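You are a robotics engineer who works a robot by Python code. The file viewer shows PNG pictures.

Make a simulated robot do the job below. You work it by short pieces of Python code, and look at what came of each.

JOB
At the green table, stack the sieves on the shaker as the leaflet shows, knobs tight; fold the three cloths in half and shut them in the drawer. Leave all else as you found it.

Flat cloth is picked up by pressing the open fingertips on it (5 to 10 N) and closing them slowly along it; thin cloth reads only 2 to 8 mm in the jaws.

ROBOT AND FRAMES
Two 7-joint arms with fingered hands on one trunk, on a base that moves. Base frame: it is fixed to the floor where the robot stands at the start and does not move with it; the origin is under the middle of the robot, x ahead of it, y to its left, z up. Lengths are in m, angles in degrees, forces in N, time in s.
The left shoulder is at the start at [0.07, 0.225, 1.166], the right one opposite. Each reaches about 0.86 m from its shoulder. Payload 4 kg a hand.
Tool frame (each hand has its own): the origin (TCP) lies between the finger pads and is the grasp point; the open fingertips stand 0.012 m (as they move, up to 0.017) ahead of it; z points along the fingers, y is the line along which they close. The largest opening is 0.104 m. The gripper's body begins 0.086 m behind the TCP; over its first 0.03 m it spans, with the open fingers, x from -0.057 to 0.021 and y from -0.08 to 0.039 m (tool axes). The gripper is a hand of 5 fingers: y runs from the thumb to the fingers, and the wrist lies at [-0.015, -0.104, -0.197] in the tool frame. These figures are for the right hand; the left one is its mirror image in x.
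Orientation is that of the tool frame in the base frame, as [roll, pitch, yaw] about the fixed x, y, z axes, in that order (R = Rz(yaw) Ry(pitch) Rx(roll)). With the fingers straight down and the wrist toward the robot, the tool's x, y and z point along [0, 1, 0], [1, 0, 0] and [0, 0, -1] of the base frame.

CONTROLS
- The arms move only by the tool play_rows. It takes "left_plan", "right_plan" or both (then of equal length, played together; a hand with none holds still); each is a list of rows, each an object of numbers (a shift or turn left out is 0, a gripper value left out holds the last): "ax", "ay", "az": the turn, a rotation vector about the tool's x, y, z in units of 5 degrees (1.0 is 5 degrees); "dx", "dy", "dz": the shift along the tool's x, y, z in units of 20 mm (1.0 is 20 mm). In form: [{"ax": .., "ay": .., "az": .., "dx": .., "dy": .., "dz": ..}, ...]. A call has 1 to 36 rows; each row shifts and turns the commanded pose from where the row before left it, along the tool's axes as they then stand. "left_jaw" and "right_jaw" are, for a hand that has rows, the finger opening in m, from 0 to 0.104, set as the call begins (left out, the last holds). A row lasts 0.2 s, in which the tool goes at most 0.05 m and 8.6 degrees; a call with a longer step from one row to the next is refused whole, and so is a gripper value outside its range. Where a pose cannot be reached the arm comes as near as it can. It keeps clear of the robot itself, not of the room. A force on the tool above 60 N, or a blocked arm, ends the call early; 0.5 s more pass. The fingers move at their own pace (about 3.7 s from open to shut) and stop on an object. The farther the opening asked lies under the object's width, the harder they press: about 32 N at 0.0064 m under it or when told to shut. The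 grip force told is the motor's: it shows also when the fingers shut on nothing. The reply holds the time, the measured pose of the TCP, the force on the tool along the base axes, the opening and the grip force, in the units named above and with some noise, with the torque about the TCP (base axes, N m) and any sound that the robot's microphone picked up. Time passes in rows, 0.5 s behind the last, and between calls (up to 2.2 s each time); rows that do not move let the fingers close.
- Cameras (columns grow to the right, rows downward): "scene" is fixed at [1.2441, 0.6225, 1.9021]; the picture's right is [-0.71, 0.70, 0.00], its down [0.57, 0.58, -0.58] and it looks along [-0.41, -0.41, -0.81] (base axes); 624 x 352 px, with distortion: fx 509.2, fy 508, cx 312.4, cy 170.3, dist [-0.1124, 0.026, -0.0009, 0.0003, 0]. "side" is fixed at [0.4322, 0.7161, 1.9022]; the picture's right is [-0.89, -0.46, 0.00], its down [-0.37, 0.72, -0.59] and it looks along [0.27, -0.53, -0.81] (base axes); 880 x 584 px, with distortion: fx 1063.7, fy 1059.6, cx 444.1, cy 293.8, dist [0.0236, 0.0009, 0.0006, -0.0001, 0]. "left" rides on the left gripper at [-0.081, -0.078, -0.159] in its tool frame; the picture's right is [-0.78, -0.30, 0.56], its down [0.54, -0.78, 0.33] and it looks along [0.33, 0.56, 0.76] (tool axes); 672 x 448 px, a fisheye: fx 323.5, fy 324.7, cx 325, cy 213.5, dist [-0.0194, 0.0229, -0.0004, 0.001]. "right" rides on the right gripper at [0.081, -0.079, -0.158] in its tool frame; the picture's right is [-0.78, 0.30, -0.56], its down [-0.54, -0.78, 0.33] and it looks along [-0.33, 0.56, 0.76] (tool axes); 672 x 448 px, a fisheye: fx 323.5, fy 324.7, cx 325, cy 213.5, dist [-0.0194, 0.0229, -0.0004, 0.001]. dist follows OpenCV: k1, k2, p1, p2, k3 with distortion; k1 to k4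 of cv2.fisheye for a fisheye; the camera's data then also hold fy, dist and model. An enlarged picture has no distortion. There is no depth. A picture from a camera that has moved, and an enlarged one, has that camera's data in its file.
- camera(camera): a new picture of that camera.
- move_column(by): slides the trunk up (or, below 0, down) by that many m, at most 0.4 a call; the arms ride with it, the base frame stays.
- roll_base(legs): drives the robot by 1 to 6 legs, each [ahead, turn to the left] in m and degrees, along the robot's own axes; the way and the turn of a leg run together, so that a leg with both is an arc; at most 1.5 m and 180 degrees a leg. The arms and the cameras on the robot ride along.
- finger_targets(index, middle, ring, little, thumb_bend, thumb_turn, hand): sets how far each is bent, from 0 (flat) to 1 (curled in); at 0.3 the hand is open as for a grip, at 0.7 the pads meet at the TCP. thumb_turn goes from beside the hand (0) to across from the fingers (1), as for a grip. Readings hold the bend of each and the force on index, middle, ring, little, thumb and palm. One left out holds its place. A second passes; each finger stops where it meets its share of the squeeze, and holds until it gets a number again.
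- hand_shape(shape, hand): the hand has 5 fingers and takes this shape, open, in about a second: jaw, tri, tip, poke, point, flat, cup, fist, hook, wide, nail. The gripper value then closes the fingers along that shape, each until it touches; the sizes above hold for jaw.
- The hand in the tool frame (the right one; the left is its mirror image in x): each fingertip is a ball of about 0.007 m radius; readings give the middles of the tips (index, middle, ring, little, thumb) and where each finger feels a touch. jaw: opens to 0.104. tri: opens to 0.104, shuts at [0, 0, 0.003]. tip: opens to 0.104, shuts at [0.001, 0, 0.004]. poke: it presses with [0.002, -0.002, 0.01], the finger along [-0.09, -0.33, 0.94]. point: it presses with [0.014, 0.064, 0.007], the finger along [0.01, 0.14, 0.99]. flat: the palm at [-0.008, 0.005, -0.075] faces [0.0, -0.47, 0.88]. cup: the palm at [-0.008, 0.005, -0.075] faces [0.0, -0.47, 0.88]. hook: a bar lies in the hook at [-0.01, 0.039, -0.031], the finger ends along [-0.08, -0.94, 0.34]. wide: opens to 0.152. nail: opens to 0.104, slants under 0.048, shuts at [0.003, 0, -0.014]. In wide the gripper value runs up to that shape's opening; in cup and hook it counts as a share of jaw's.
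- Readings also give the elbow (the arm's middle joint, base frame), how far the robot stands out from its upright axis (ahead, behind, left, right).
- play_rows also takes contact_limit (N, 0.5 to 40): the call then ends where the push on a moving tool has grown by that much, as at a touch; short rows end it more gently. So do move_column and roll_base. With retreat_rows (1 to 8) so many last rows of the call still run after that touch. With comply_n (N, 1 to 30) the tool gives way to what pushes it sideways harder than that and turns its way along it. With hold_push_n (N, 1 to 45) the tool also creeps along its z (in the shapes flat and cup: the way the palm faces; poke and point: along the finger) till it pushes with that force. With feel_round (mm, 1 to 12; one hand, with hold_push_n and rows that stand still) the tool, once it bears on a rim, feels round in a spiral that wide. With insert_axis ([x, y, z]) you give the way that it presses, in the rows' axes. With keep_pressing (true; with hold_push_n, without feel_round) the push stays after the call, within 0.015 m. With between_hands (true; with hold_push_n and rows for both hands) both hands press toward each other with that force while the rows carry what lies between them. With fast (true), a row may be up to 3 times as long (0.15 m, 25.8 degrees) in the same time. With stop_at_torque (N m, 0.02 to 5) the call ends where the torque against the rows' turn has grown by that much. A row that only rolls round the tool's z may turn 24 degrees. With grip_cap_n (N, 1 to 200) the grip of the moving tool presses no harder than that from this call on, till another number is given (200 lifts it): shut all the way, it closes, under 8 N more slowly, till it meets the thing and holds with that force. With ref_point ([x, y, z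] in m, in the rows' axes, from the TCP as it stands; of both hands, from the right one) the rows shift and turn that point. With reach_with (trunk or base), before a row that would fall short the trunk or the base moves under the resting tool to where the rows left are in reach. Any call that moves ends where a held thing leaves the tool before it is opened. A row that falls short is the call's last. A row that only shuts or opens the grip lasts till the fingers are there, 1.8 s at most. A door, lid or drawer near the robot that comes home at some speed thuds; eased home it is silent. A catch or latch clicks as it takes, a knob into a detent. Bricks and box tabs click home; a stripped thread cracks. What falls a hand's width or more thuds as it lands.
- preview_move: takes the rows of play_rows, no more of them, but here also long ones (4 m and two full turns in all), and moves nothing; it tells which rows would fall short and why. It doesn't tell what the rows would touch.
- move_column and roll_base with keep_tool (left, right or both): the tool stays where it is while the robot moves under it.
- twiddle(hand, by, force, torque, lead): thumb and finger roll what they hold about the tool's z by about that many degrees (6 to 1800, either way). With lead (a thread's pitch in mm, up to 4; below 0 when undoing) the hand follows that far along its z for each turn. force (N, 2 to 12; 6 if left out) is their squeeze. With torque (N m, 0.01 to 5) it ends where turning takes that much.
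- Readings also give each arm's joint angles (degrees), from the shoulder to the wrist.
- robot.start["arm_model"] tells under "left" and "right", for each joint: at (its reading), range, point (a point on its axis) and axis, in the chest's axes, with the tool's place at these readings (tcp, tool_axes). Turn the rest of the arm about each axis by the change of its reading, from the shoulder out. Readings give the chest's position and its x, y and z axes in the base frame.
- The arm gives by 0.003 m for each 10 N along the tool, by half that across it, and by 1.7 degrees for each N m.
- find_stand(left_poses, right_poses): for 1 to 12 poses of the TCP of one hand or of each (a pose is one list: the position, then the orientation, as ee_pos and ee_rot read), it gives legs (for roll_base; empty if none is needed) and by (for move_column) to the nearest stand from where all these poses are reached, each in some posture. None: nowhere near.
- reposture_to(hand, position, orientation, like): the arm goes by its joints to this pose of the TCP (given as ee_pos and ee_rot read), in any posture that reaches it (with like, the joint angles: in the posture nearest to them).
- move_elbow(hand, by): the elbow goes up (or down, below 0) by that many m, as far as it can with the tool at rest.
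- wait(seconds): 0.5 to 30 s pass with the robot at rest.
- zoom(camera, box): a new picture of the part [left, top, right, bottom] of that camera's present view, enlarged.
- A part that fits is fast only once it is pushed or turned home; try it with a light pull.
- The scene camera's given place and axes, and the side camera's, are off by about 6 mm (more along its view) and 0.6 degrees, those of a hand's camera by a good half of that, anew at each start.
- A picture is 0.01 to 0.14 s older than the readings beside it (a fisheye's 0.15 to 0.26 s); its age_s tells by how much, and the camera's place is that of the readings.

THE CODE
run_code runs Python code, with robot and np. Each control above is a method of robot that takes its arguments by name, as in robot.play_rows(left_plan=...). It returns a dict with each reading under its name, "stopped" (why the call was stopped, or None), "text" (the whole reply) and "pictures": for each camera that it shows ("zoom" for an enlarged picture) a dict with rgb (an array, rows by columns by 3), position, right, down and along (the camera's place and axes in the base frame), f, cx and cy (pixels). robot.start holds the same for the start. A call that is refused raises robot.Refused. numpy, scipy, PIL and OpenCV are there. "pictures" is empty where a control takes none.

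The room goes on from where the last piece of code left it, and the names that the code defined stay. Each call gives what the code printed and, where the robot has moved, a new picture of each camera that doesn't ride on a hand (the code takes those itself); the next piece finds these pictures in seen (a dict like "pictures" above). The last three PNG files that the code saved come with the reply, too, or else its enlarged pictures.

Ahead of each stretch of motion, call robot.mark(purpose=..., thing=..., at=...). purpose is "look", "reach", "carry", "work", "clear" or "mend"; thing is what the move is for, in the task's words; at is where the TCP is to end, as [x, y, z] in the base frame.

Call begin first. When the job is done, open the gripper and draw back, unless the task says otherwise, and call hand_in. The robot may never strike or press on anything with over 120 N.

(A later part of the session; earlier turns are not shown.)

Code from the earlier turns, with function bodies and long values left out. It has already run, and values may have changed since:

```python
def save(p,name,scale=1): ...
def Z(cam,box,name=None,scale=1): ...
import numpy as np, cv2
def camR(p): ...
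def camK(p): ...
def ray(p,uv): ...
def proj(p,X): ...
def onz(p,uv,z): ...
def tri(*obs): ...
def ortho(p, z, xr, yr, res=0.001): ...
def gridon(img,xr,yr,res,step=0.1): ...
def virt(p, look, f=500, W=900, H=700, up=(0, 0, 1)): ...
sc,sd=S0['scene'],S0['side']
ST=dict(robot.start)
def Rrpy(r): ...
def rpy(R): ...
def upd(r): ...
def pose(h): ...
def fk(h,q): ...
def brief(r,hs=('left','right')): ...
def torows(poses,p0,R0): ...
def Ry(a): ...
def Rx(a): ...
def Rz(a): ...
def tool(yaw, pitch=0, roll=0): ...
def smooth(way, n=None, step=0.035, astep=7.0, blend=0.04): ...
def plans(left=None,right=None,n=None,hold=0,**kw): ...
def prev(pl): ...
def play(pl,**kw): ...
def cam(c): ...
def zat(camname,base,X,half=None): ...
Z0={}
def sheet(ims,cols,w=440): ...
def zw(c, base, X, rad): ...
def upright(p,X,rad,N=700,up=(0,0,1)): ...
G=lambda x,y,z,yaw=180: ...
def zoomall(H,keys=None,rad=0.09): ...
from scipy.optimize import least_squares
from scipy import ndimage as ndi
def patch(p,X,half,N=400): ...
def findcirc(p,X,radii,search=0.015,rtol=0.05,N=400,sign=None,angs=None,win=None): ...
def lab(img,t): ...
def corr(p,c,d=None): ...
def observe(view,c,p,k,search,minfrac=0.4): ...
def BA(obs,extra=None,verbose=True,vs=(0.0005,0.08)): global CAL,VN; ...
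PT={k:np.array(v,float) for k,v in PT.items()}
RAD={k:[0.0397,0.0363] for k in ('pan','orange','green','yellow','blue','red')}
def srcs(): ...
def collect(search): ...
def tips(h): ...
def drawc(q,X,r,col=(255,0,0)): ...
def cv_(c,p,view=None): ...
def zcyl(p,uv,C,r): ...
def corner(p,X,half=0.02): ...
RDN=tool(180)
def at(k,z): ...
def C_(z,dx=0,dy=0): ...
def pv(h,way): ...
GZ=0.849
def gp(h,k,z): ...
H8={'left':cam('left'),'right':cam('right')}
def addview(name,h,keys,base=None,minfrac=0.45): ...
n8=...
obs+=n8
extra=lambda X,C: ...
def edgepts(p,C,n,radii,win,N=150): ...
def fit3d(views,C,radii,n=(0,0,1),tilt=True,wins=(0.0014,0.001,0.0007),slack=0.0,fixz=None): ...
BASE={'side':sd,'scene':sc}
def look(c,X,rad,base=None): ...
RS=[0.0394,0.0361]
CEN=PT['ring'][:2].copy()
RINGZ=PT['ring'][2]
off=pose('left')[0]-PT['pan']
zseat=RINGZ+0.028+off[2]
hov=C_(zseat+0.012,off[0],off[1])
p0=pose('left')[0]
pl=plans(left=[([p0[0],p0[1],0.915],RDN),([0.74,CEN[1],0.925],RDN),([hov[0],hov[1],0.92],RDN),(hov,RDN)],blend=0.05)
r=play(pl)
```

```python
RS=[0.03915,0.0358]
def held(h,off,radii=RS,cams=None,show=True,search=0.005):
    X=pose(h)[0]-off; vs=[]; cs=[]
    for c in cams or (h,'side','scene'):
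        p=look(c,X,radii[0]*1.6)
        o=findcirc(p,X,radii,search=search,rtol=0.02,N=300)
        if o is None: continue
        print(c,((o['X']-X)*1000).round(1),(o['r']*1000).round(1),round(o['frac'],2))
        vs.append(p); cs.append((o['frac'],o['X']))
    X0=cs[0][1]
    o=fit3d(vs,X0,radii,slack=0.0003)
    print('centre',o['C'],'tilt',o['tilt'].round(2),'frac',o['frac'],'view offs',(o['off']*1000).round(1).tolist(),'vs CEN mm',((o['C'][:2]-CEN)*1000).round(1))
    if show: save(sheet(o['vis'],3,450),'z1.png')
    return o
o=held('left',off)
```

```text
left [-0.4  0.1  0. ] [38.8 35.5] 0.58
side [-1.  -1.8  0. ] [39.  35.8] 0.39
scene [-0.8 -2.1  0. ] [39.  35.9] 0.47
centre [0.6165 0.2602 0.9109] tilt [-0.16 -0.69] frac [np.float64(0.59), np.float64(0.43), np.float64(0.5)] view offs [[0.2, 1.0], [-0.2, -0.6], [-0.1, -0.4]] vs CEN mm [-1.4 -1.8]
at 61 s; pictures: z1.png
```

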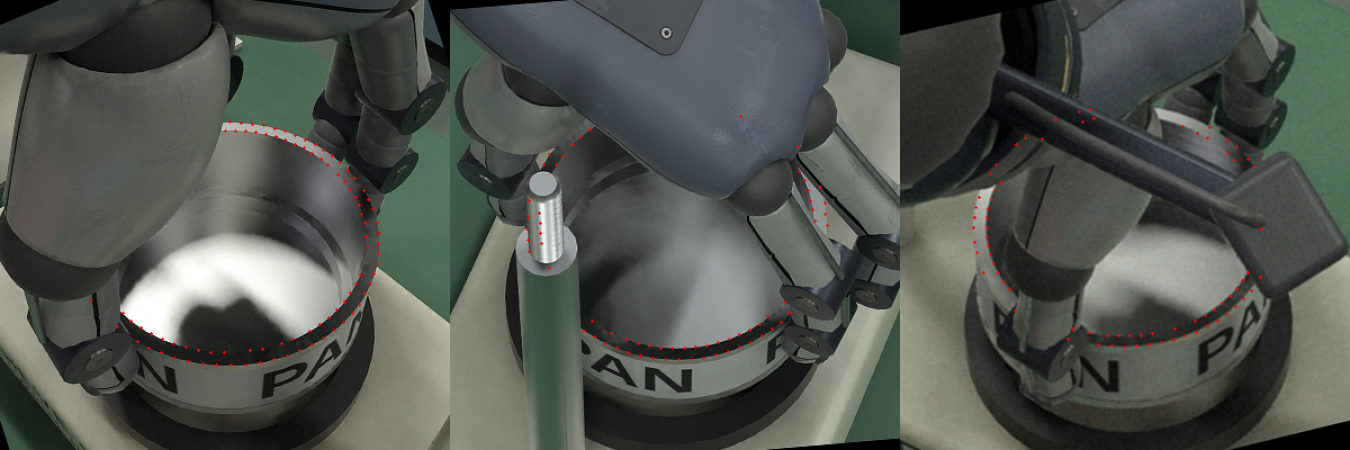

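```python
RR=[0.0442,0.0360]
for c in ('side','scene'):
    o=findcirc(corr(Z0[c,'ring'],c),PT['ring'],RR,search=0.003); print(c,'ring at start',((o['X']-PT['ring'])*1000).round(2),o['r'])
ims=[]
for c in ('left','side','scene'):
    p=look(c,PT['ring'],0.07)
    o=fit3d([p],PT['ring'],RR[:1],tilt=False,fixz=RINGZ,wins=(0.0025,0.001,0.0007)); print(c,'ring now',((o['C']-PT['ring'])*1000).round(2),o['frac']); ims+=o['vis']
    X=np.r_[CEN+[-0.001,-0.0015],0.9109]
    o=fit3d([p],X,RS,tilt=False,fixz=0.9109,wins=(0.0017,0.001,0.0007)); print(c,'pan now',((o['C']-PT['ring'])*1000).round(2),o['frac']); ims+=o['vis']
save(sheet(ims,3,450),'z1.png')
```

```text
side ring at start [-0.01 -0.    0.  ] [0.0439 0.0358]
scene ring at start [ 0.05 -0.01  0.  ] [0.0439 0.0359]
left ring now [ 0.85  1.58 -0.  ] [np.float64(0.38)]
left pan now [-1.2  -0.87 39.86] [np.float64(0.5)]
side ring now [-0.07 -0.55 -0.  ] [np.float64(0.45)]
side pan now [-1.51 -2.57 39.86] [np.float64(0.44)]
scene ring now [-0.47 -0.45 -0.  ] [np.float64(0.39)]
scene pan now [-1.75 -2.67 39.86] [np.float64(0.42)]
at 61 s; pictures: z1.png
```

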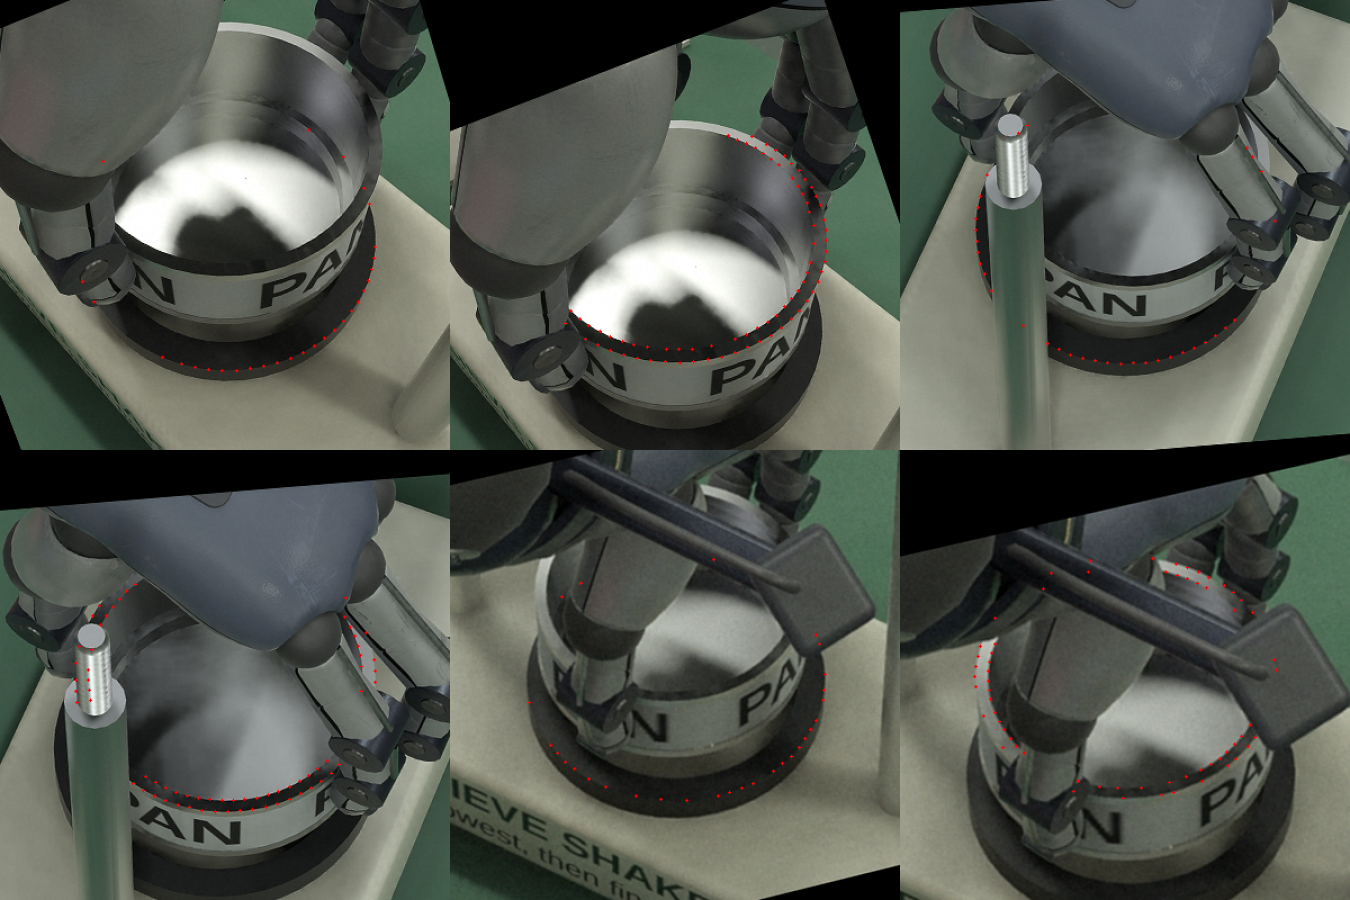

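```python
def seat(h,dxy,drop,extra=0.001,limit=7,gap=0.004,R=None):
    p,R0=pose(h); R=R0 if R is None else R
    d=np.r_[dxy,0]; zs=[gap*0.3]+list(np.linspace(gap*0.8,drop+extra,max(3,int(np.ceil((drop+extra-gap*0.8)/0.003))+1)))
    way=[(p+d-[0,0,z],R) for z in zs]
    robot.mark(purpose='carry',thing=THING,at=way[-1][0].tolist())
    f0=np.array(ST[h+'_contact_force'])
    r=play({h+'_plan':torows(way,p,R0)},contact_limit=limit)
    print('went down',round((p[2]-r[h+'_ee_pos'][2])*1000,1),'of',drop*1000,'dF',np.array(r[h+'_contact_force'])-f0)
    return r
THING='pan'
r=seat('left',[0.0016,0.0022],0.9109-(RINGZ+0.028))
o=held('left',off)
```

```text
t 62.9 stopped None base [1.2314, 0.176, 178.9] chest [1.2348, 0.1745, 1.2557]
  left [0.619, 0.2653, 0.8892] [-180.0, -0.2, -90.1] F [-1.0, -0.9, 1.7] T [-0.1, -0.2, 0.01] w 0.0688 g 15.0 tri ff [7.9, 6.6, 0.0, 0.0, 14.5, 0.1] q [57.8, -1.4, -71.7, 66.6, 19.6, -76.1, 66.1] el [0.88, -0.018, 1.085]
  > left_touch: [[-0.0081, 0.0387, 0.0043], [0.0073, 0.0401, 0.0047], -, -, [-0.0001, -0.0373, 0.0031]]
  > right_touch: [[0.0083, 0.0391, 0.0028], [-0.008, 0.0391, 0.0036], -, -, [-0.0009, -0.038, 0.0041]]
  > left joints allow a turn about the tool's z of: [100.0, -40.0]
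went down 12.6 of 11.863613138805462 dF [-1.3 -0.6  1. ]
left [-0.2  0.6  0. ] [38.7 35.5] 0.56
side [-0.7 -1.2  0. ] [39.  35.8] 0.35
scene [-1.  -1.4  0. ] [39.1 35.9] 0.46
centre [0.6182 0.2626 0.8979] tilt [ 0.1  -0.69] frac [np.float64(0.58), np.float64(0.35), np.float64(0.46)] view offs [[0.3, 1.1], [0.2, -0.5], [-0.5, -0.6]] vs CEN mm [0.3 0.5]
at 63 s; pictures: scene, side, z1.png
```

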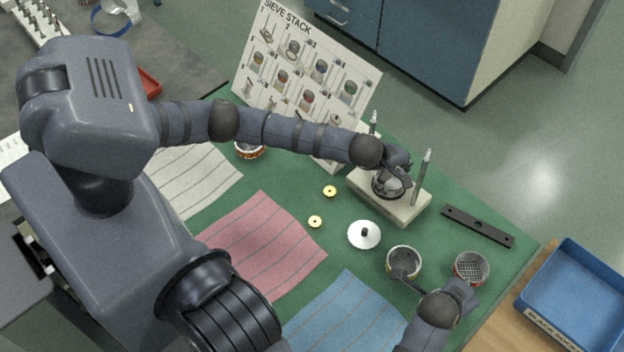

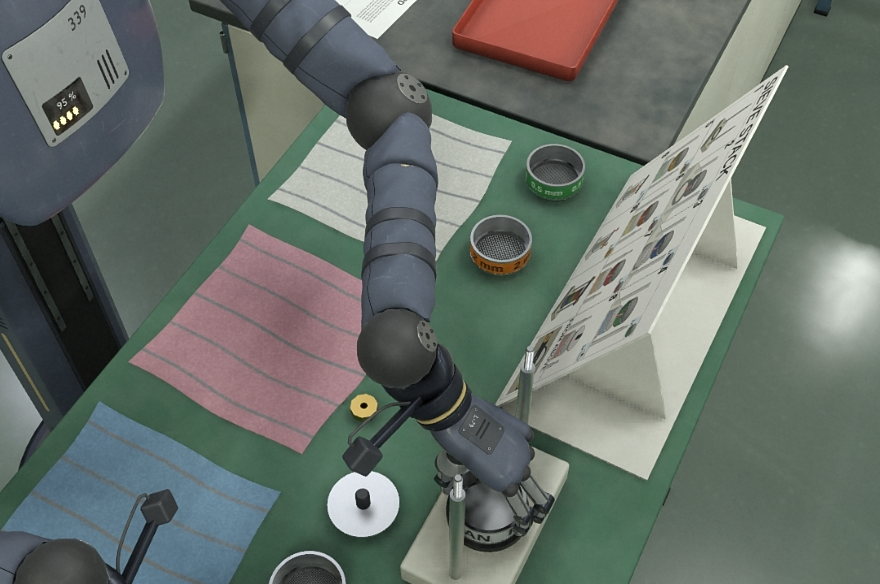

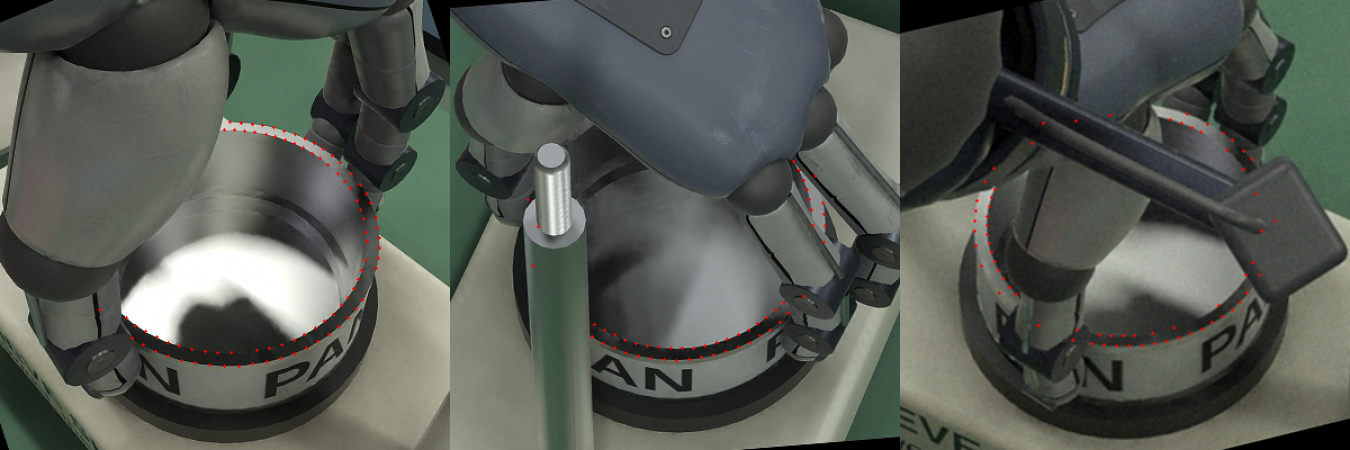

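```python
open('lib6.py','w').write('''
SPH=np.array([[0,0.058,0.0,0.016],[0,-0.058,0,0.012],[-0.02,0.05,-0.04,0.035],[0,-0.045,-0.05,0.02],[-0.015,0.0,-0.09,0.045],[-0.015,-0.05,-0.13,0.04],[-0.015,-0.104,-0.197,0.05],[0.081,-0.079,-0.158,0.028],[0.04,-0.08,-0.16,0.025]])
def spheres(h,p,R):
    S=SPH.copy()
    if h=='left': S[:,0]*=-1
    return np.c_[p+S[:,:3]@R.T,S[:,3]]
def duo(left=None,right=None,dl=0,dr=0,hold=0,kl={},kr={},stretch=True,**kw):
    W={}
    for h,w,d,k in (('left',left,dl,kl),('right',right,dr,kr)):
        if w is not None: W[h]=([pose(h)]+[(np.array(a,float),b) for a,b in w],d,{**kw,**k})
    n=max(len(smooth(w,**k))+d for w,d,k in W.values()); T={}
    for h,(w,d,k) in W.items():
        s=smooth(w,n-d if stretch else None,**k); T[h]=[w[0]]*d+s+[s[-1]]*(n-d-len(s))
    if len(T)==1:
        o='right' if 'left' in T else 'left'; TT={**T,o:[pose(o)]*n}
    else: TT=T
    gap=min((np.linalg.norm(a[:,None,:3]-b[None,:,:3],axis=2)-a[:,None,3]-b[None,:,3]).min() for a,b in ((spheres('left',*x),spheres('right',*y)) for x,y in zip(TT['left'],TT['right'])))
    print('rows',n+hold,'least gap between hands',round(gap,3))
    global LASTT; LASTT=T
    return {h+'_plan':torows(T[h],*pose(h))+[dict(dx=0.0)]*hold for h in T}
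def jaw(h,w,n=1,**kw):
    return play({h+'_plan':[dict(dx=0.0)]*n},**{h+'_jaw':w},**kw)
def pvw(pl):
    r=robot.preview_move(**pl); t=[l for l in r['text'].split('\\n') if 'fingertips' not in l]; print(t); return 'every row is in reach' in r['text']
''')
exec(open('lib6.py').read())
LCORR=np.array([0.0011,0.0016,0])   # told place minus planned place that seated the pan
offR=pose('right')[0]-PT['blue']; print(offR)
top=0.8985
hovR=C_(top+0.028+0.012+offR[2],offR[0],offR[1])
pL=pose('left')[0]; pR=pose('right')[0]
robot.mark(purpose='clear',thing='pan',at=pL.tolist())
r=jaw('left',0.098)
pl=duo(left=[([pL[0],pL[1],0.94],RDN),([0.76,pL[1],0.945],RDN),(gp('left','green',0.915),RDN),(gp('left','green',GZ),RDN)],
       right=[([pR[0],pR[1],0.935],RDN),([0.75,hovR[1],0.955],RDN),([hovR[0],hovR[1],0.95],RDN),(hovR,RDN)],dr=3,step=0.04,kl=dict(blend=0.03),kr=dict(blend=0.05))
if pvw(pl):
    robot.mark(purpose='carry',thing='blue sieve 0.25 mm',at=hovR.tolist())
    r=play(pl)
    o=held('right',offR)
```

```text
[-0.0004 -0.0015 -0.0096]
t 64.6 stopped None base [1.2314, 0.176, 178.9] chest [1.2348, 0.1746, 1.2557]
  left [0.6188, 0.2654, 0.889] [-180.0, -0.2, -90.1] F [-1.1, -0.5, 1.3] T [-0.1, -0.15, 0.01] w 0.0961 g 0.1 tri ff [0.0, 0.0, 0.0, 0.1, 0.0, 0.1] q [57.8, -1.4, -71.7, 66.5, 19.6, -76.1, 66.0] el [0.88, -0.018, 1.085]
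  > left_mean force: [-1.13, -0.56, 1.4]
  > right_mean force: [-0.57, -1.71, 0.25]
  > right_touch: [[0.0084, 0.0391, 0.0037], [-0.0078, 0.0381, 0.0034], -, -, [-0.0009, -0.0376, 0.0042]]
  > left joints allow a turn about the tool's z of: [100.0, -40.0]
rows 20 least gap between hands 0.077
['every row is in reach']
t 69.1 stopped None base [1.2314, 0.176, 178.9] chest [1.2354, 0.1744, 1.2554]
  left [0.7615, -0.2351, 0.8475] [-180.0, 0.3, -89.8] F [-1.9, -0.5, 1.8] T [-0.08, -0.27, 0.04] w 0.0961 g 0.1 tri ff [0.0, 0.1, 0.0, 0.0, 0.1, 0.0] q [30.7, 79.8, -63.6, 106.5, 37.6, -33.5, 53.4] el [1.11, -0.37, 1.195]
  right [0.617, 0.2607, 0.9292] [179.9, 0.0, -89.9] F [0.0, -0.9, -1.4] T [0.15, -0.04, 0.14] w 0.0755 g 15.2 tri ff [5.8, 6.4, 0.0, 0.0, 11.7, 0.0] q [41.3, 13.0, -40.9, 89.8, 13.0, -84.1, 39.0] el [0.944, 0.465, 1.021]
  > right_touch: [[0.0073, 0.0383, 0.0043], [-0.0085, 0.0386, 0.0041], -, -, [-0.0014, -0.0375, 0.0021]]
  > left joints allow a turn about the tool's z of: [10.0, -150.0]
  > right joints allow a turn about the tool's z of: [80.0, -120.0]
right [-0.7  0.3  0. ] [39.3 35.9] 0.54
side [ 0.1 -0.3  0. ] [39.1 35.9] 0.34
scene [ 0.1 -0.9  0. ] [39.5 36.3] 0.27
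centre [0.6174 0.2622 0.9392] tilt [-0.03 -0.23] frac [np.float64(0.59), np.float64(0.38), np.float64(0.23)] view offs [[-0.5, 0.1], [0.1, 0.0], [0.4, -0.2]] vs CEN mm [-0.6  0.1]
at 69 s; pictures: scene, side, z1.png
```

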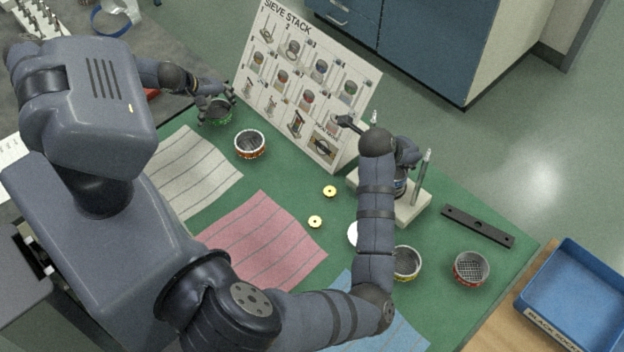

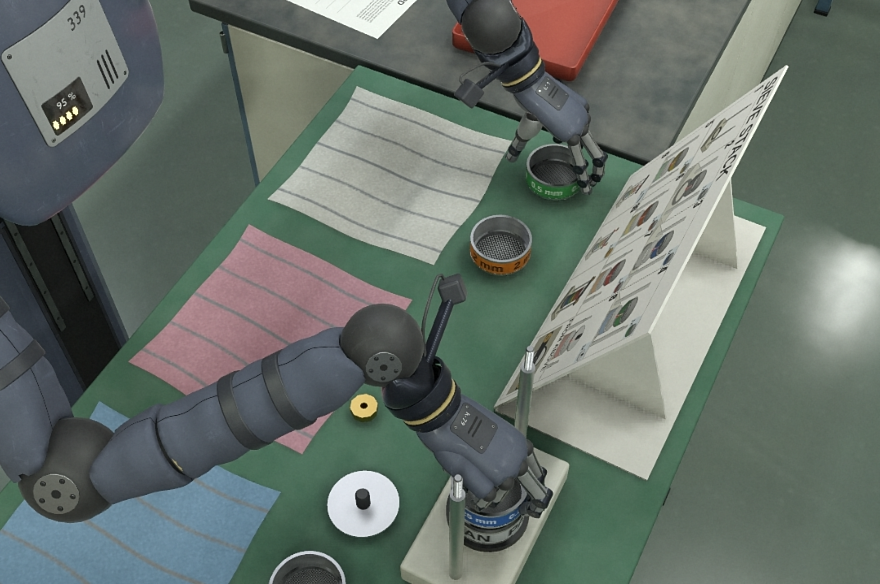

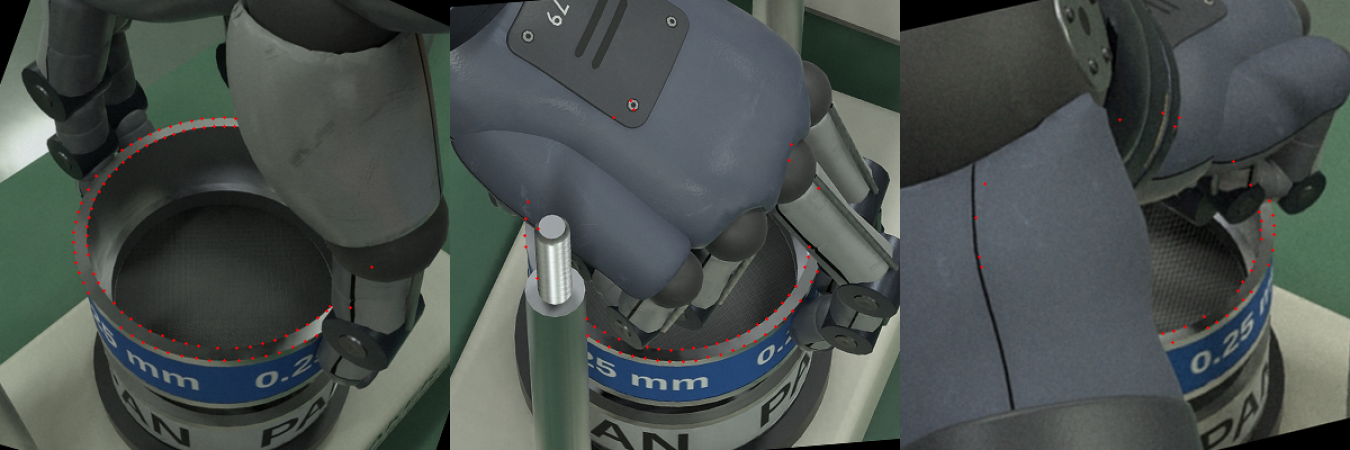

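```python
def lower(h,z,cams=None):
    X=C_(z); vs=[look(c,X+[0,0,0.01],0.07) for c in cams or (h,'side','scene')]
    o=fit3d(vs,X,RS[:1],tilt=False,slack=0.0003,wins=(0.0012,0.0008,0.0006))
    print('lower rim',o['C'],'frac',o['frac'],'offs',(o['off']*1000).round(1).tolist(),'vs CEN',((o['C'][:2]-CEN)*1000).round(1)); save(sheet(o['vis'],3,450),'z2.png')
    return o
ol=lower('right',0.8983)
```

```text
lower rim [0.6177 0.2624 0.899 ] frac [np.float64(0.44), np.float64(0.35), np.float64(0.19)] offs [[-0.6, 0.2], [0.5, -0.1], [0.1, -0.1]] vs CEN [-0.2  0.4]
at 69 s; pictures: z2.png
```

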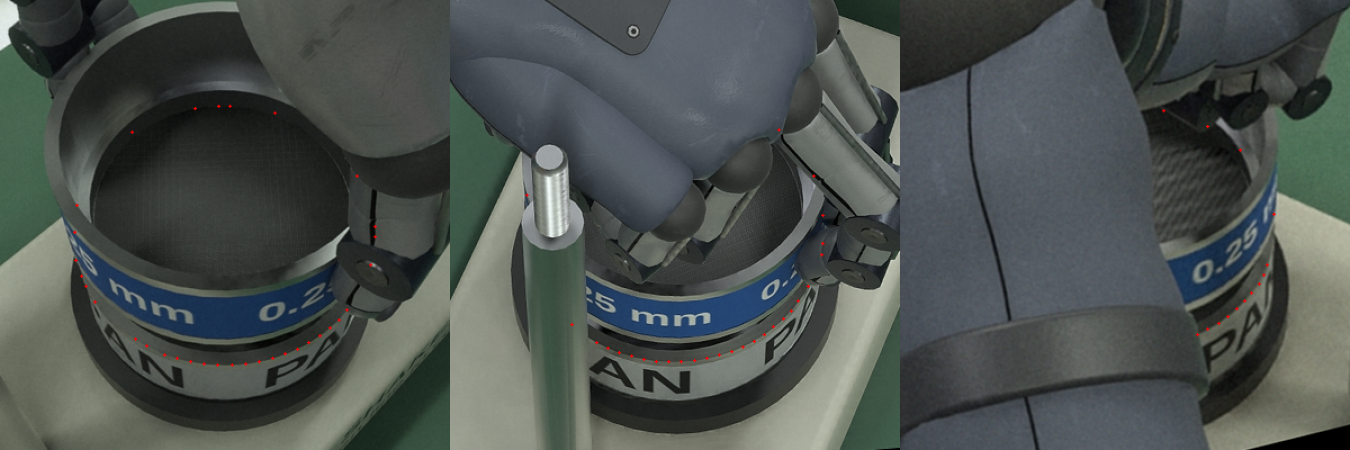

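```python
THING='blue sieve 0.25 mm'
r=seat('right',[0.0004,0.0001],0.9392-(0.8985+0.028),extra=0.0015)
o=held('right',offR)
```

```text
t 70.8 stopped None base [1.2314, 0.176, 178.9] chest [1.2351, 0.1742, 1.2554]
  right [0.6174, 0.2605, 0.917] [179.8, -0.1, -90.0] F [-0.4, -0.9, 1.6] T [0.13, -0.02, 0.13] w 0.0753 g 15.7 tri ff [5.9, 6.6, 0.1, 0.0, 11.7, 0.1] q [40.2, 13.0, -41.2, 89.1, 12.4, -82.5, 39.2] el [0.949, 0.465, 1.017]
  > right_touch: [[0.0066, 0.0384, 0.0053], [-0.0077, 0.0385, 0.005], -, -, [-0.0005, -0.0384, 0.0031]]
  > right joints allow a turn about the tool's z of: [90.0, -120.0]
went down 12.2 of 12.700000000000045 dF [-0.4  0.   3. ]
right [-0.7  0.4  0. ] [39.1 35.8] 0.56
side [ 0.2 -0.3  0. ] [39.2 36. ] 0.34
scene [-0.1 -1.   0. ] [39.7 36.5] 0.25
centre [0.6178 0.262  0.9272] tilt [-0.26  0.13] frac [np.float64(0.59), np.float64(0.38), np.float64(0.27)] view offs [[-0.4, 0.2], [0.1, 0.0], [0.3, -0.2]] vs CEN mm [-0.1  0. ]
at 71 s; pictures: scene, side, z1.png
```

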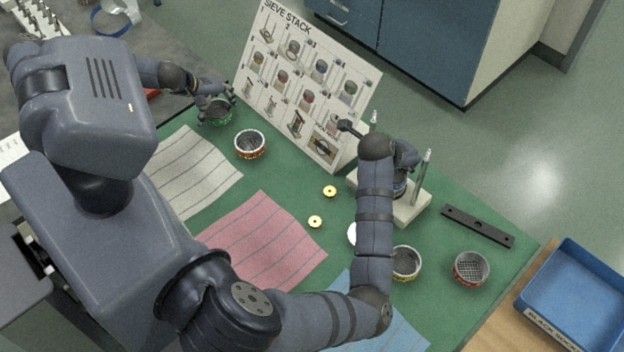

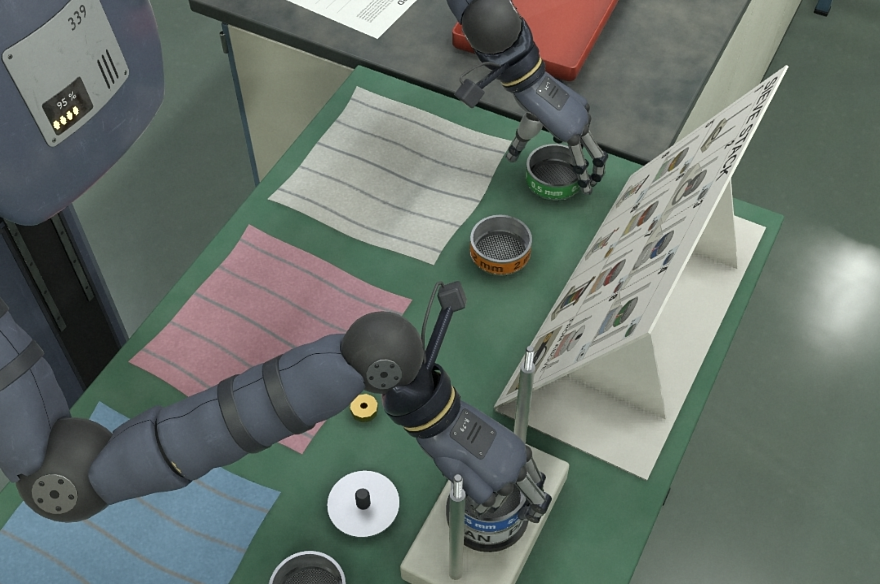

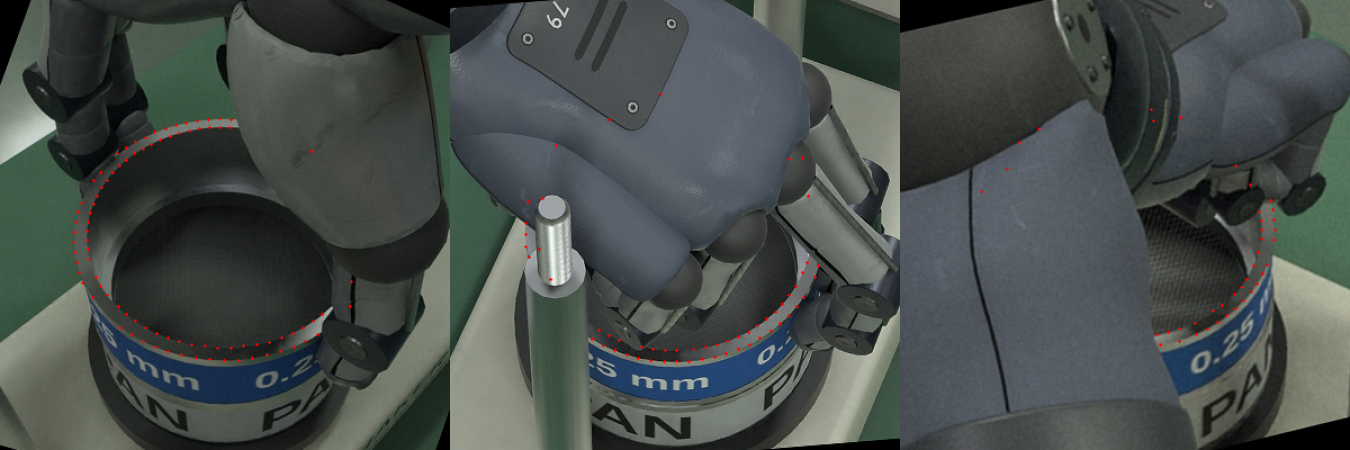

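```python
def swap(hfree,hgrip,k,nextk,top,CORR,wopen=0.098,nextpose=None,dly=3,nextw=None,corner=0.75):
    # hfree lets go at the stack and goes to nextk; hgrip closes on k and brings it over the stack
    robot.mark(purpose='reach',thing=NAMES[k],at=gp(hgrip,k,GZ).tolist())
    p,R=pose(hgrip); e=gp(hgrip,k,GZ)-p
    rows=torows([(p+e,RDN)],p,R) if np.linalg.norm(e)>0.0012 else [dict(dx=0.0)]
    r=play({hfree+'_plan':[dict(dx=0.0)]*2,hgrip+'_plan':rows+[dict(dx=0.0)]},**{hfree+'_jaw':wopen,hgrip+'_jaw':0.06},grip_cap_n=15)
    assert r[hgrip+'_grip_force']>10 and r[hfree+'_grip_force']<2
    o=findcirc(look(hgrip,PT[k],0.065),PT[k],RS,search=0.005,rtol=0.02,N=300)
    off=pose(hgrip)[0]-o['X']; print('in hand',off,o['frac'],o['X']-PT[k])
    hov=C_(top+0.028+0.012+off[2],off[0],off[1])+CORR
    pF=pose(hfree)[0]; pG=pose(hgrip)[0]
    tail=nextpose or [(gp(hfree,nextk,0.92),RDN),(gp(hfree,nextk,GZ),RDN)]
    wF=[([pF[0],pF[1],pF[2]+0.05],RDN),([0.745,pF[1],pF[2]+0.05],RDN)]+tail
    wG=[([pG[0],pG[1],0.935],RDN),([corner,hov[1],hov[2]+0.025],RDN),([hov[0],hov[1],hov[2]+0.02],RDN),(hov,RDN)]
    pl=duo(**{hfree:wF,hgrip:wG,'d'+hgrip[0]:dly,'k'+hfree[0]:dict(blend=0.03),'k'+hgrip[0]:dict(blend=0.05)},step=0.04,stretch=False)
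    return pl,off,hov
NAMES={'pan':'pan','blue':'blue sieve 0.25 mm','green':'green sieve 0.5 mm','yellow':'yellow sieve 1 mm','orange':'orange sieve 2 mm','red':'red sieve 4 mm','lid':'lid'}
RCORR=np.array([0.0,0.0,0.0])
pl,offL,hov=swap('right','left','green','yellow',0.9272,np.array([0.0012,0.0018,0]),dly=0)
pvw(pl)
```

```text
t 71.7 stopped None base [1.2314, 0.176, 178.9] chest [1.2348, 0.174, 1.2553]
  right [0.6175, 0.2603, 0.9154] [179.9, 0.0, -90.0] F [-0.1, -1.1, -0.2] T [0.17, -0.09, 0.1] w 0.0935 g 0.0 tri ff [0.1, 0.0, 0.1, 0.1, 0.0, 0.0] q [40.1, 13.0, -41.3, 89.0, 12.3, -82.4, 39.3] el [0.949, 0.465, 1.017]
  left [0.7587, -0.237, 0.8489] [-179.9, -0.1, -90.0] F [-0.9, 1.3, 0.4] T [-0.31, -0.01, 0.23] w 0.0716 g 15.2 tri ff [3.6, 3.4, 0.0, 0.0, 7.0, 0.0] q [31.2, 79.7, -63.5, 106.2, 38.3, -33.9, 52.2] el [1.109, -0.37, 1.195]
  > left_touch: [[-0.0079, 0.038, 0.0039], [0.0065, 0.0389, 0.004], -, -, [-0.0008, -0.0376, 0.0031]]
  > left joints allow a turn about the tool's z of: [10.0, -150.0]
  > right joints allow a turn about the tool's z of: [90.0, -120.0]
in hand [-0.0025  0.0004 -0.0091] 0.5888888888888889 [0.0024 0.0001 0.    ]
rows 19 least gap between hands 0.047
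['every row is in reach']
at 72 s; pictures: scene, side, 213_zoom.png
```

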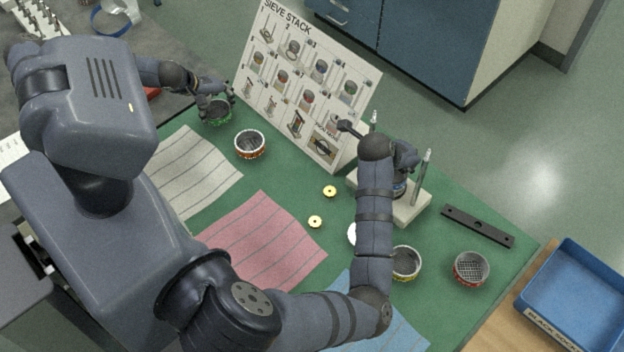

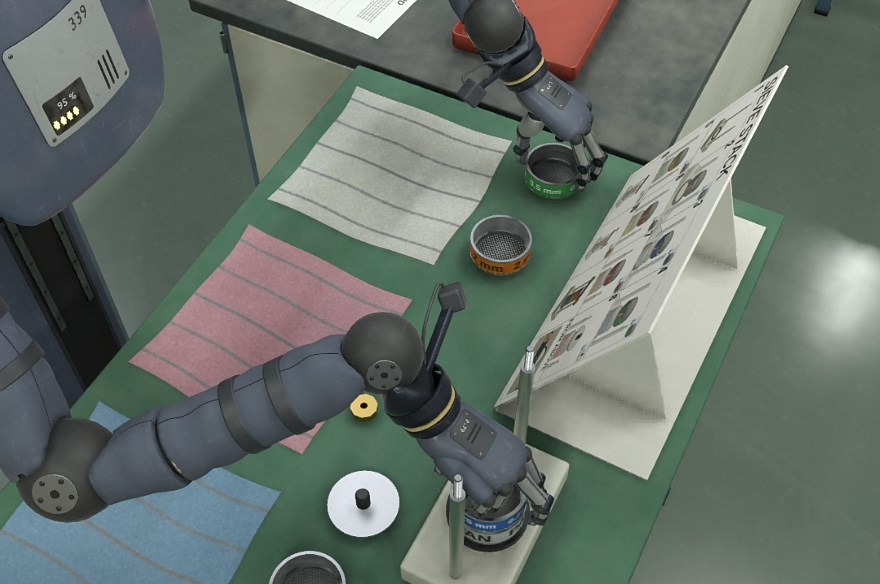

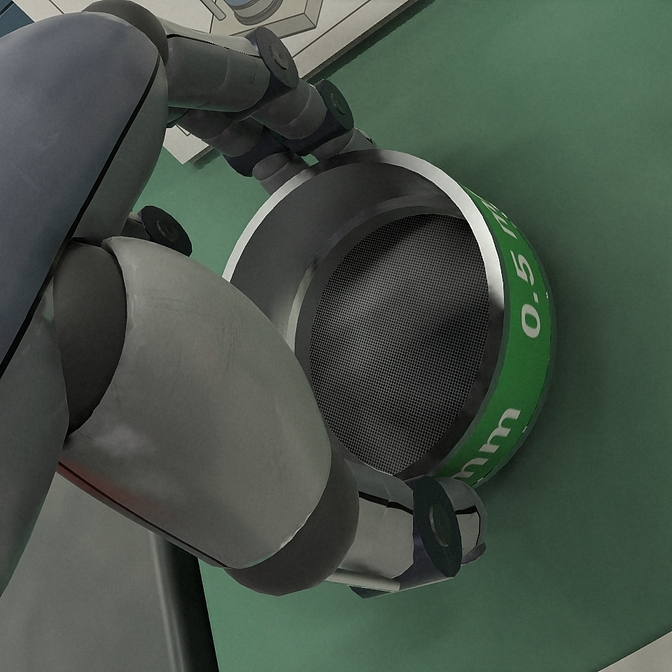

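```python
robot.mark(purpose='carry',thing=NAMES['green'],at=hov.tolist())
r=play(pl)
o=held('left',offL); ol=lower('left',0.9272)
```

```text
t 76.0 stopped None base [1.2314, 0.176, 178.9] chest [1.235, 0.1743, 1.2553]
  left [0.6171, 0.2652, 0.9576] [-180.0, -0.1, -90.1] F [0.6, -1.4, 0.9] T [0.06, 0.18, -0.08] w 0.0693 g 14.4 tri ff [7.6, 7.1, 0.0, 0.0, 15.0, 0.0] q [64.1, -0.3, -70.3, 71.9, 25.3, -83.2, 65.3] el [0.862, -0.0241, 1.117]
  right [0.746, 0.4168, 0.849] [-179.8, -0.1, -90.1] F [-0.1, -1.4, 0.1] T [0.13, -0.09, -0.1] w 0.0946 g 0.0 tri ff [0.1, 0.1, 0.0, 0.0, 0.1, 0.0] q [11.0, 39.4, -28.5, 114.0, 18.6, -71.3, 38.0] el [1.105, 0.604, 1.003]
  > left_touch: [[-0.0088, 0.0377, 0.0043], [0.0082, 0.0388, 0.0034], -, -, [-0.001, -0.0378, 0.0024]]
  > left joints allow a turn about the tool's z of: [110.0, -40.0]
  > right joints allow a turn about the tool's z of: [90.0, -220.0]
left [-1.9 -0.2  0. ] [38.6 35.3] 0.56
side [-2.2 -1.9  0. ] [39.  35.9] 0.48
scene [-2.9 -2.3  0. ] [39.  35.8] 0.4
centre [0.6177 0.2632 0.9656] tilt [-0.15 -0.68] frac [np.float64(0.61), np.float64(0.52), np.float64(0.29)] view offs [[-0.4, 0.6], [-0.1, -0.7], [0.5, 0.1]] vs CEN mm [-0.3  1.2]
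lower rim [0.6182 0.262  0.9271] frac [np.float64(0.4), np.float64(0.34), np.float64(0.47)] offs [[0.1, 0.5], [-0.1, -0.1], [0.0, -0.4]] vs CEN [ 0.3 -0. ]
at 76 s; pictures: scene, side, z1.png, z2.png
```

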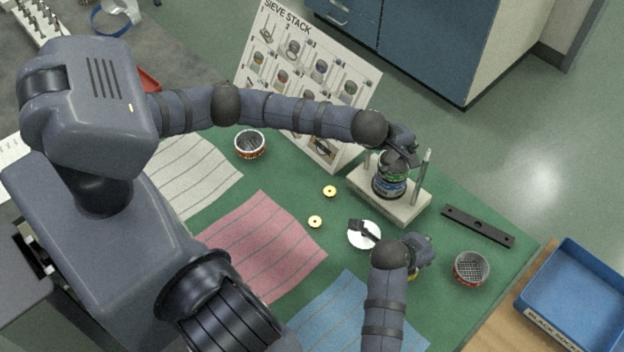

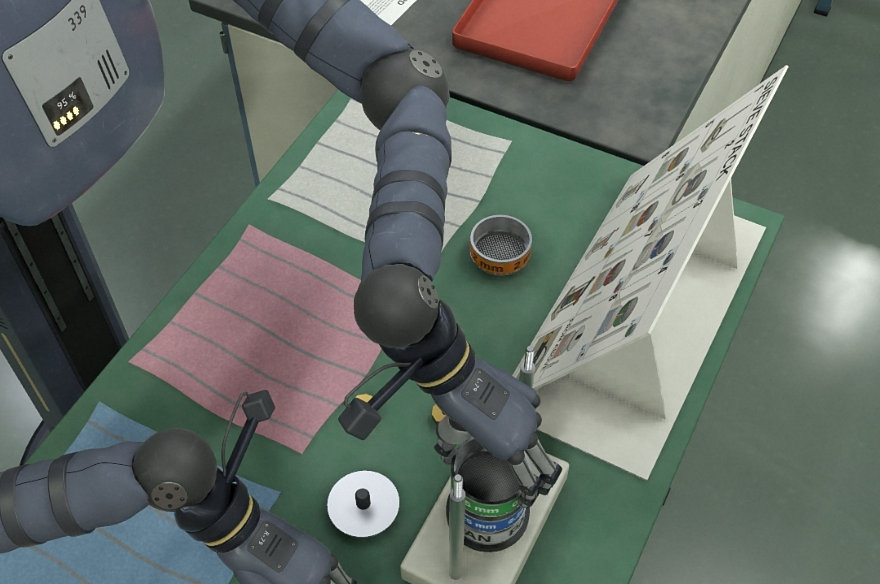

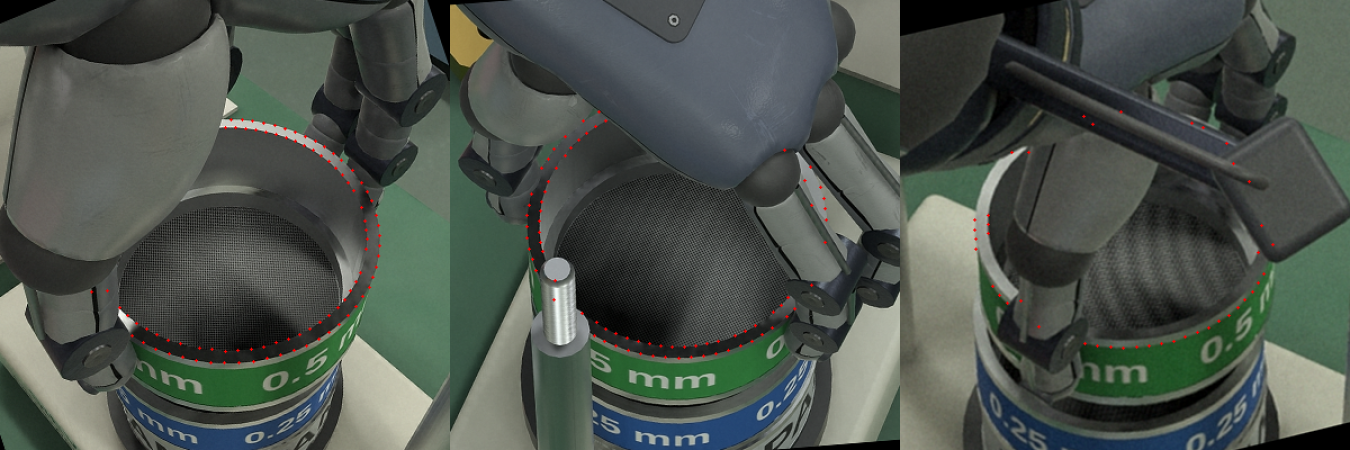

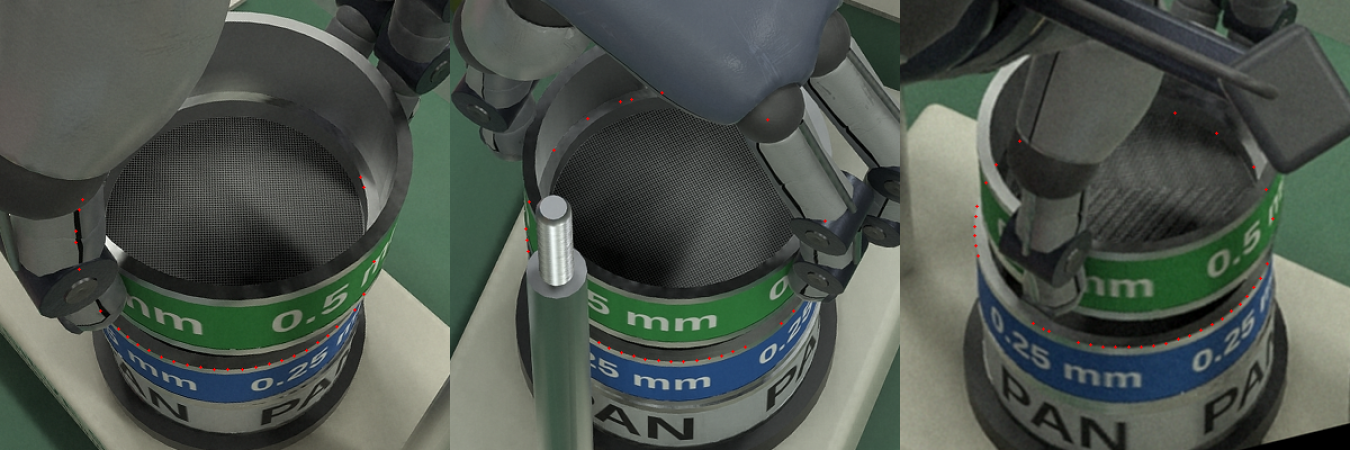

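```python
THING=NAMES['green']
offL=pose('left')[0]-o['C']
r=seat('left',[0.0005,-0.0007],0.9662-(0.9271+0.028),extra=0.0015,gap=0.003)
o=held('left',offL)
```

```text
t 77.5 stopped None base [1.2314, 0.176, 178.9] chest [1.2358, 0.1742, 1.2554]
  left [0.6171, 0.2649, 0.9487] [179.5, 0.3, -90.1] F [1.5, -1.4, 4.6] T [-0.03, 0.41, 0.05] w 0.0708 g 15.3 tri ff [7.5, 7.1, 0.0, 0.0, 14.6, 0.0] q [63.1, -0.1, -70.7, 71.7, 24.2, -81.9, 65.8] el [0.865, -0.025, 1.112]
  > left_touch: [[-0.0088, 0.0379, 0.0039], [0.0089, 0.0391, 0.0041], -, -, [0.0004, -0.0384, 0.0034]]
  > left joints allow a turn about the tool's z of: [100.0, -40.0]
went down 8.9 of 11.099999999999888 dF [0.9 0.  3.7]
left [-1.2  0.2  0. ] [38.6 35.3] 0.41
side [ 0.6 -3.3  0. ] [39.  35.8] 0.36
scene [ 1.2 -2.   0. ] [38.7 35.3] 0.31
centre [0.6169 0.2631 0.9563] tilt [ 1.58 -2.46] frac [np.float64(0.6), np.float64(0.2), np.float64(0.29)] view offs [[0.3, -0.4], [-0.1, 0.1], [-0.2, 0.4]] vs CEN mm [-1.1  1.1]
at 77 s; pictures: scene, side, z1.png
```

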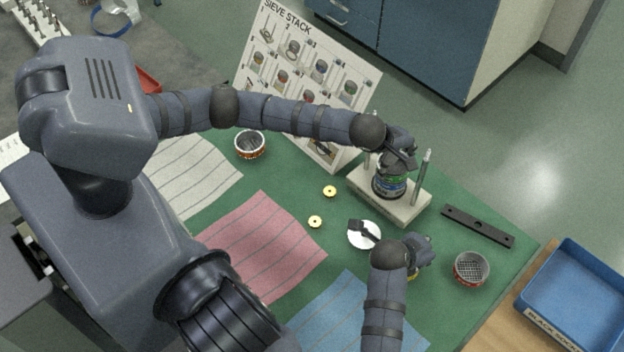

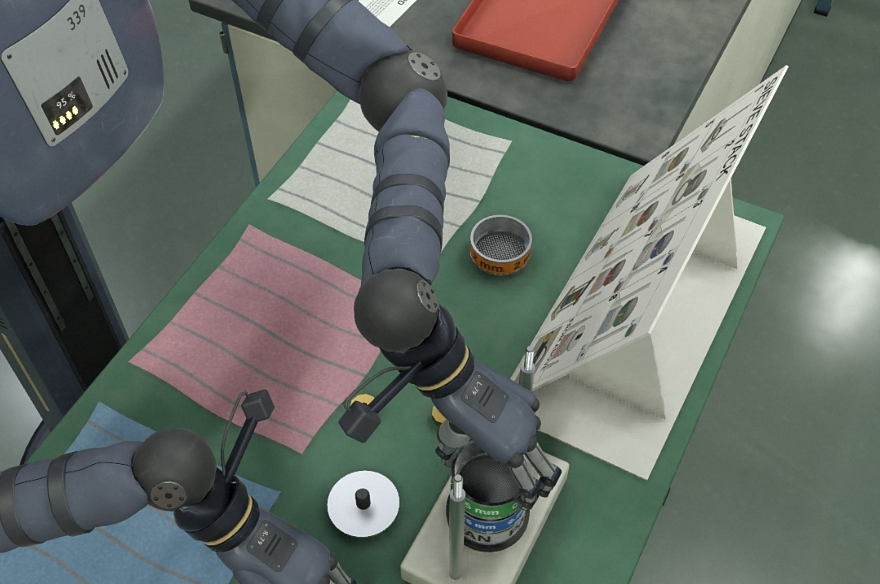

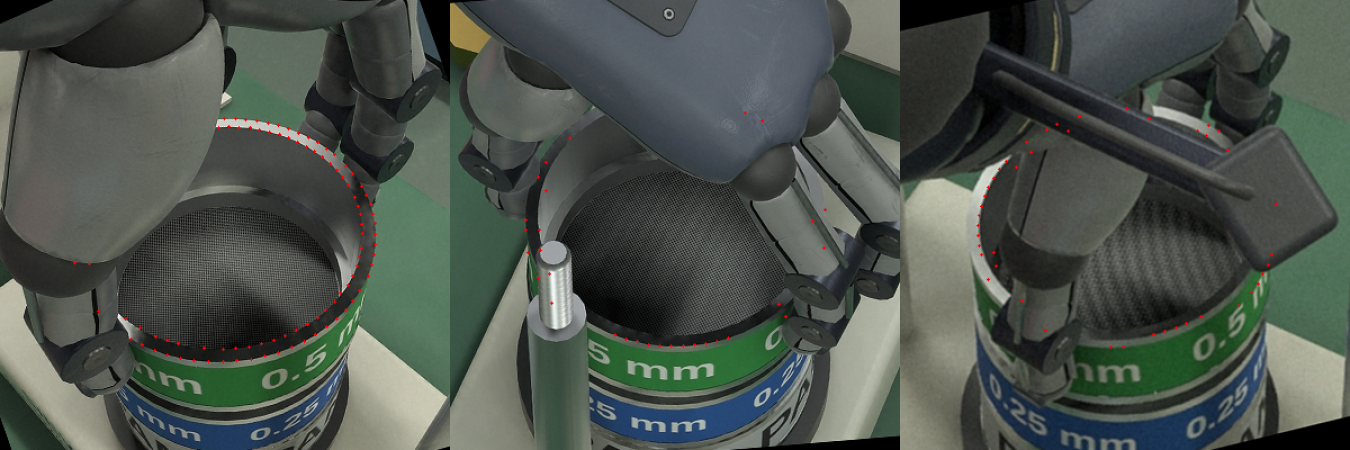

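```python
def nudge(h,d,n=3,**kw):
    p,R=pose(h); d=np.array(d,float)
    return play({h+'_plan':torows([(p+d*(i+1)/n,R) for i in range(n)],p,R)},**kw)
robot.mark(purpose='work',thing=THING,at=(pose('left')[0]+[0.0012,-0.0013,-0.002]).tolist())
r=nudge('left',[0.0012,-0.0013,0.0],2)
o=held('left',offL)
```

```text
t 78.2 stopped None base [1.2314, 0.176, 178.9] chest [1.2347, 0.1746, 1.2552]
  left [0.6185, 0.2636, 0.9451] [179.9, 0.1, -90.1] F [0.8, -1.5, 0.9] T [0.06, 0.13, -0.02] w 0.0708 g 14.9 tri ff [7.1, 7.1, 0.0, 0.1, 14.1, 0.1] q [62.8, 0.2, -70.7, 72.1, 24.4, -82.1, 65.8] el [0.865, -0.027, 1.11]
  > left_touch: [[-0.0078, 0.0376, 0.0036], [0.0089, 0.0381, 0.0033], -, -, [0.0015, -0.0377, 0.0036]]
  > left joints allow a turn about the tool's z of: [100.0, -40.0]
left [-0.4 -0.2  0. ] [39.4 36.1] 0.57
side [ 0.2 -2.4  0. ] [39.1 35.9] 0.48
scene [-1.4 -2.6  0. ] [39.2 35.9] 0.47
centre [0.6189 0.2607 0.9529] tilt [ 0.8  -0.03] frac [np.float64(0.58), np.float64(0.28), np.float64(0.4)] view offs [[-0.3, 0.8], [-0.2, -0.2], [0.4, -0.6]] vs CEN mm [ 1.  -1.3]
at 78 s; pictures: scene, side, z1.png
```

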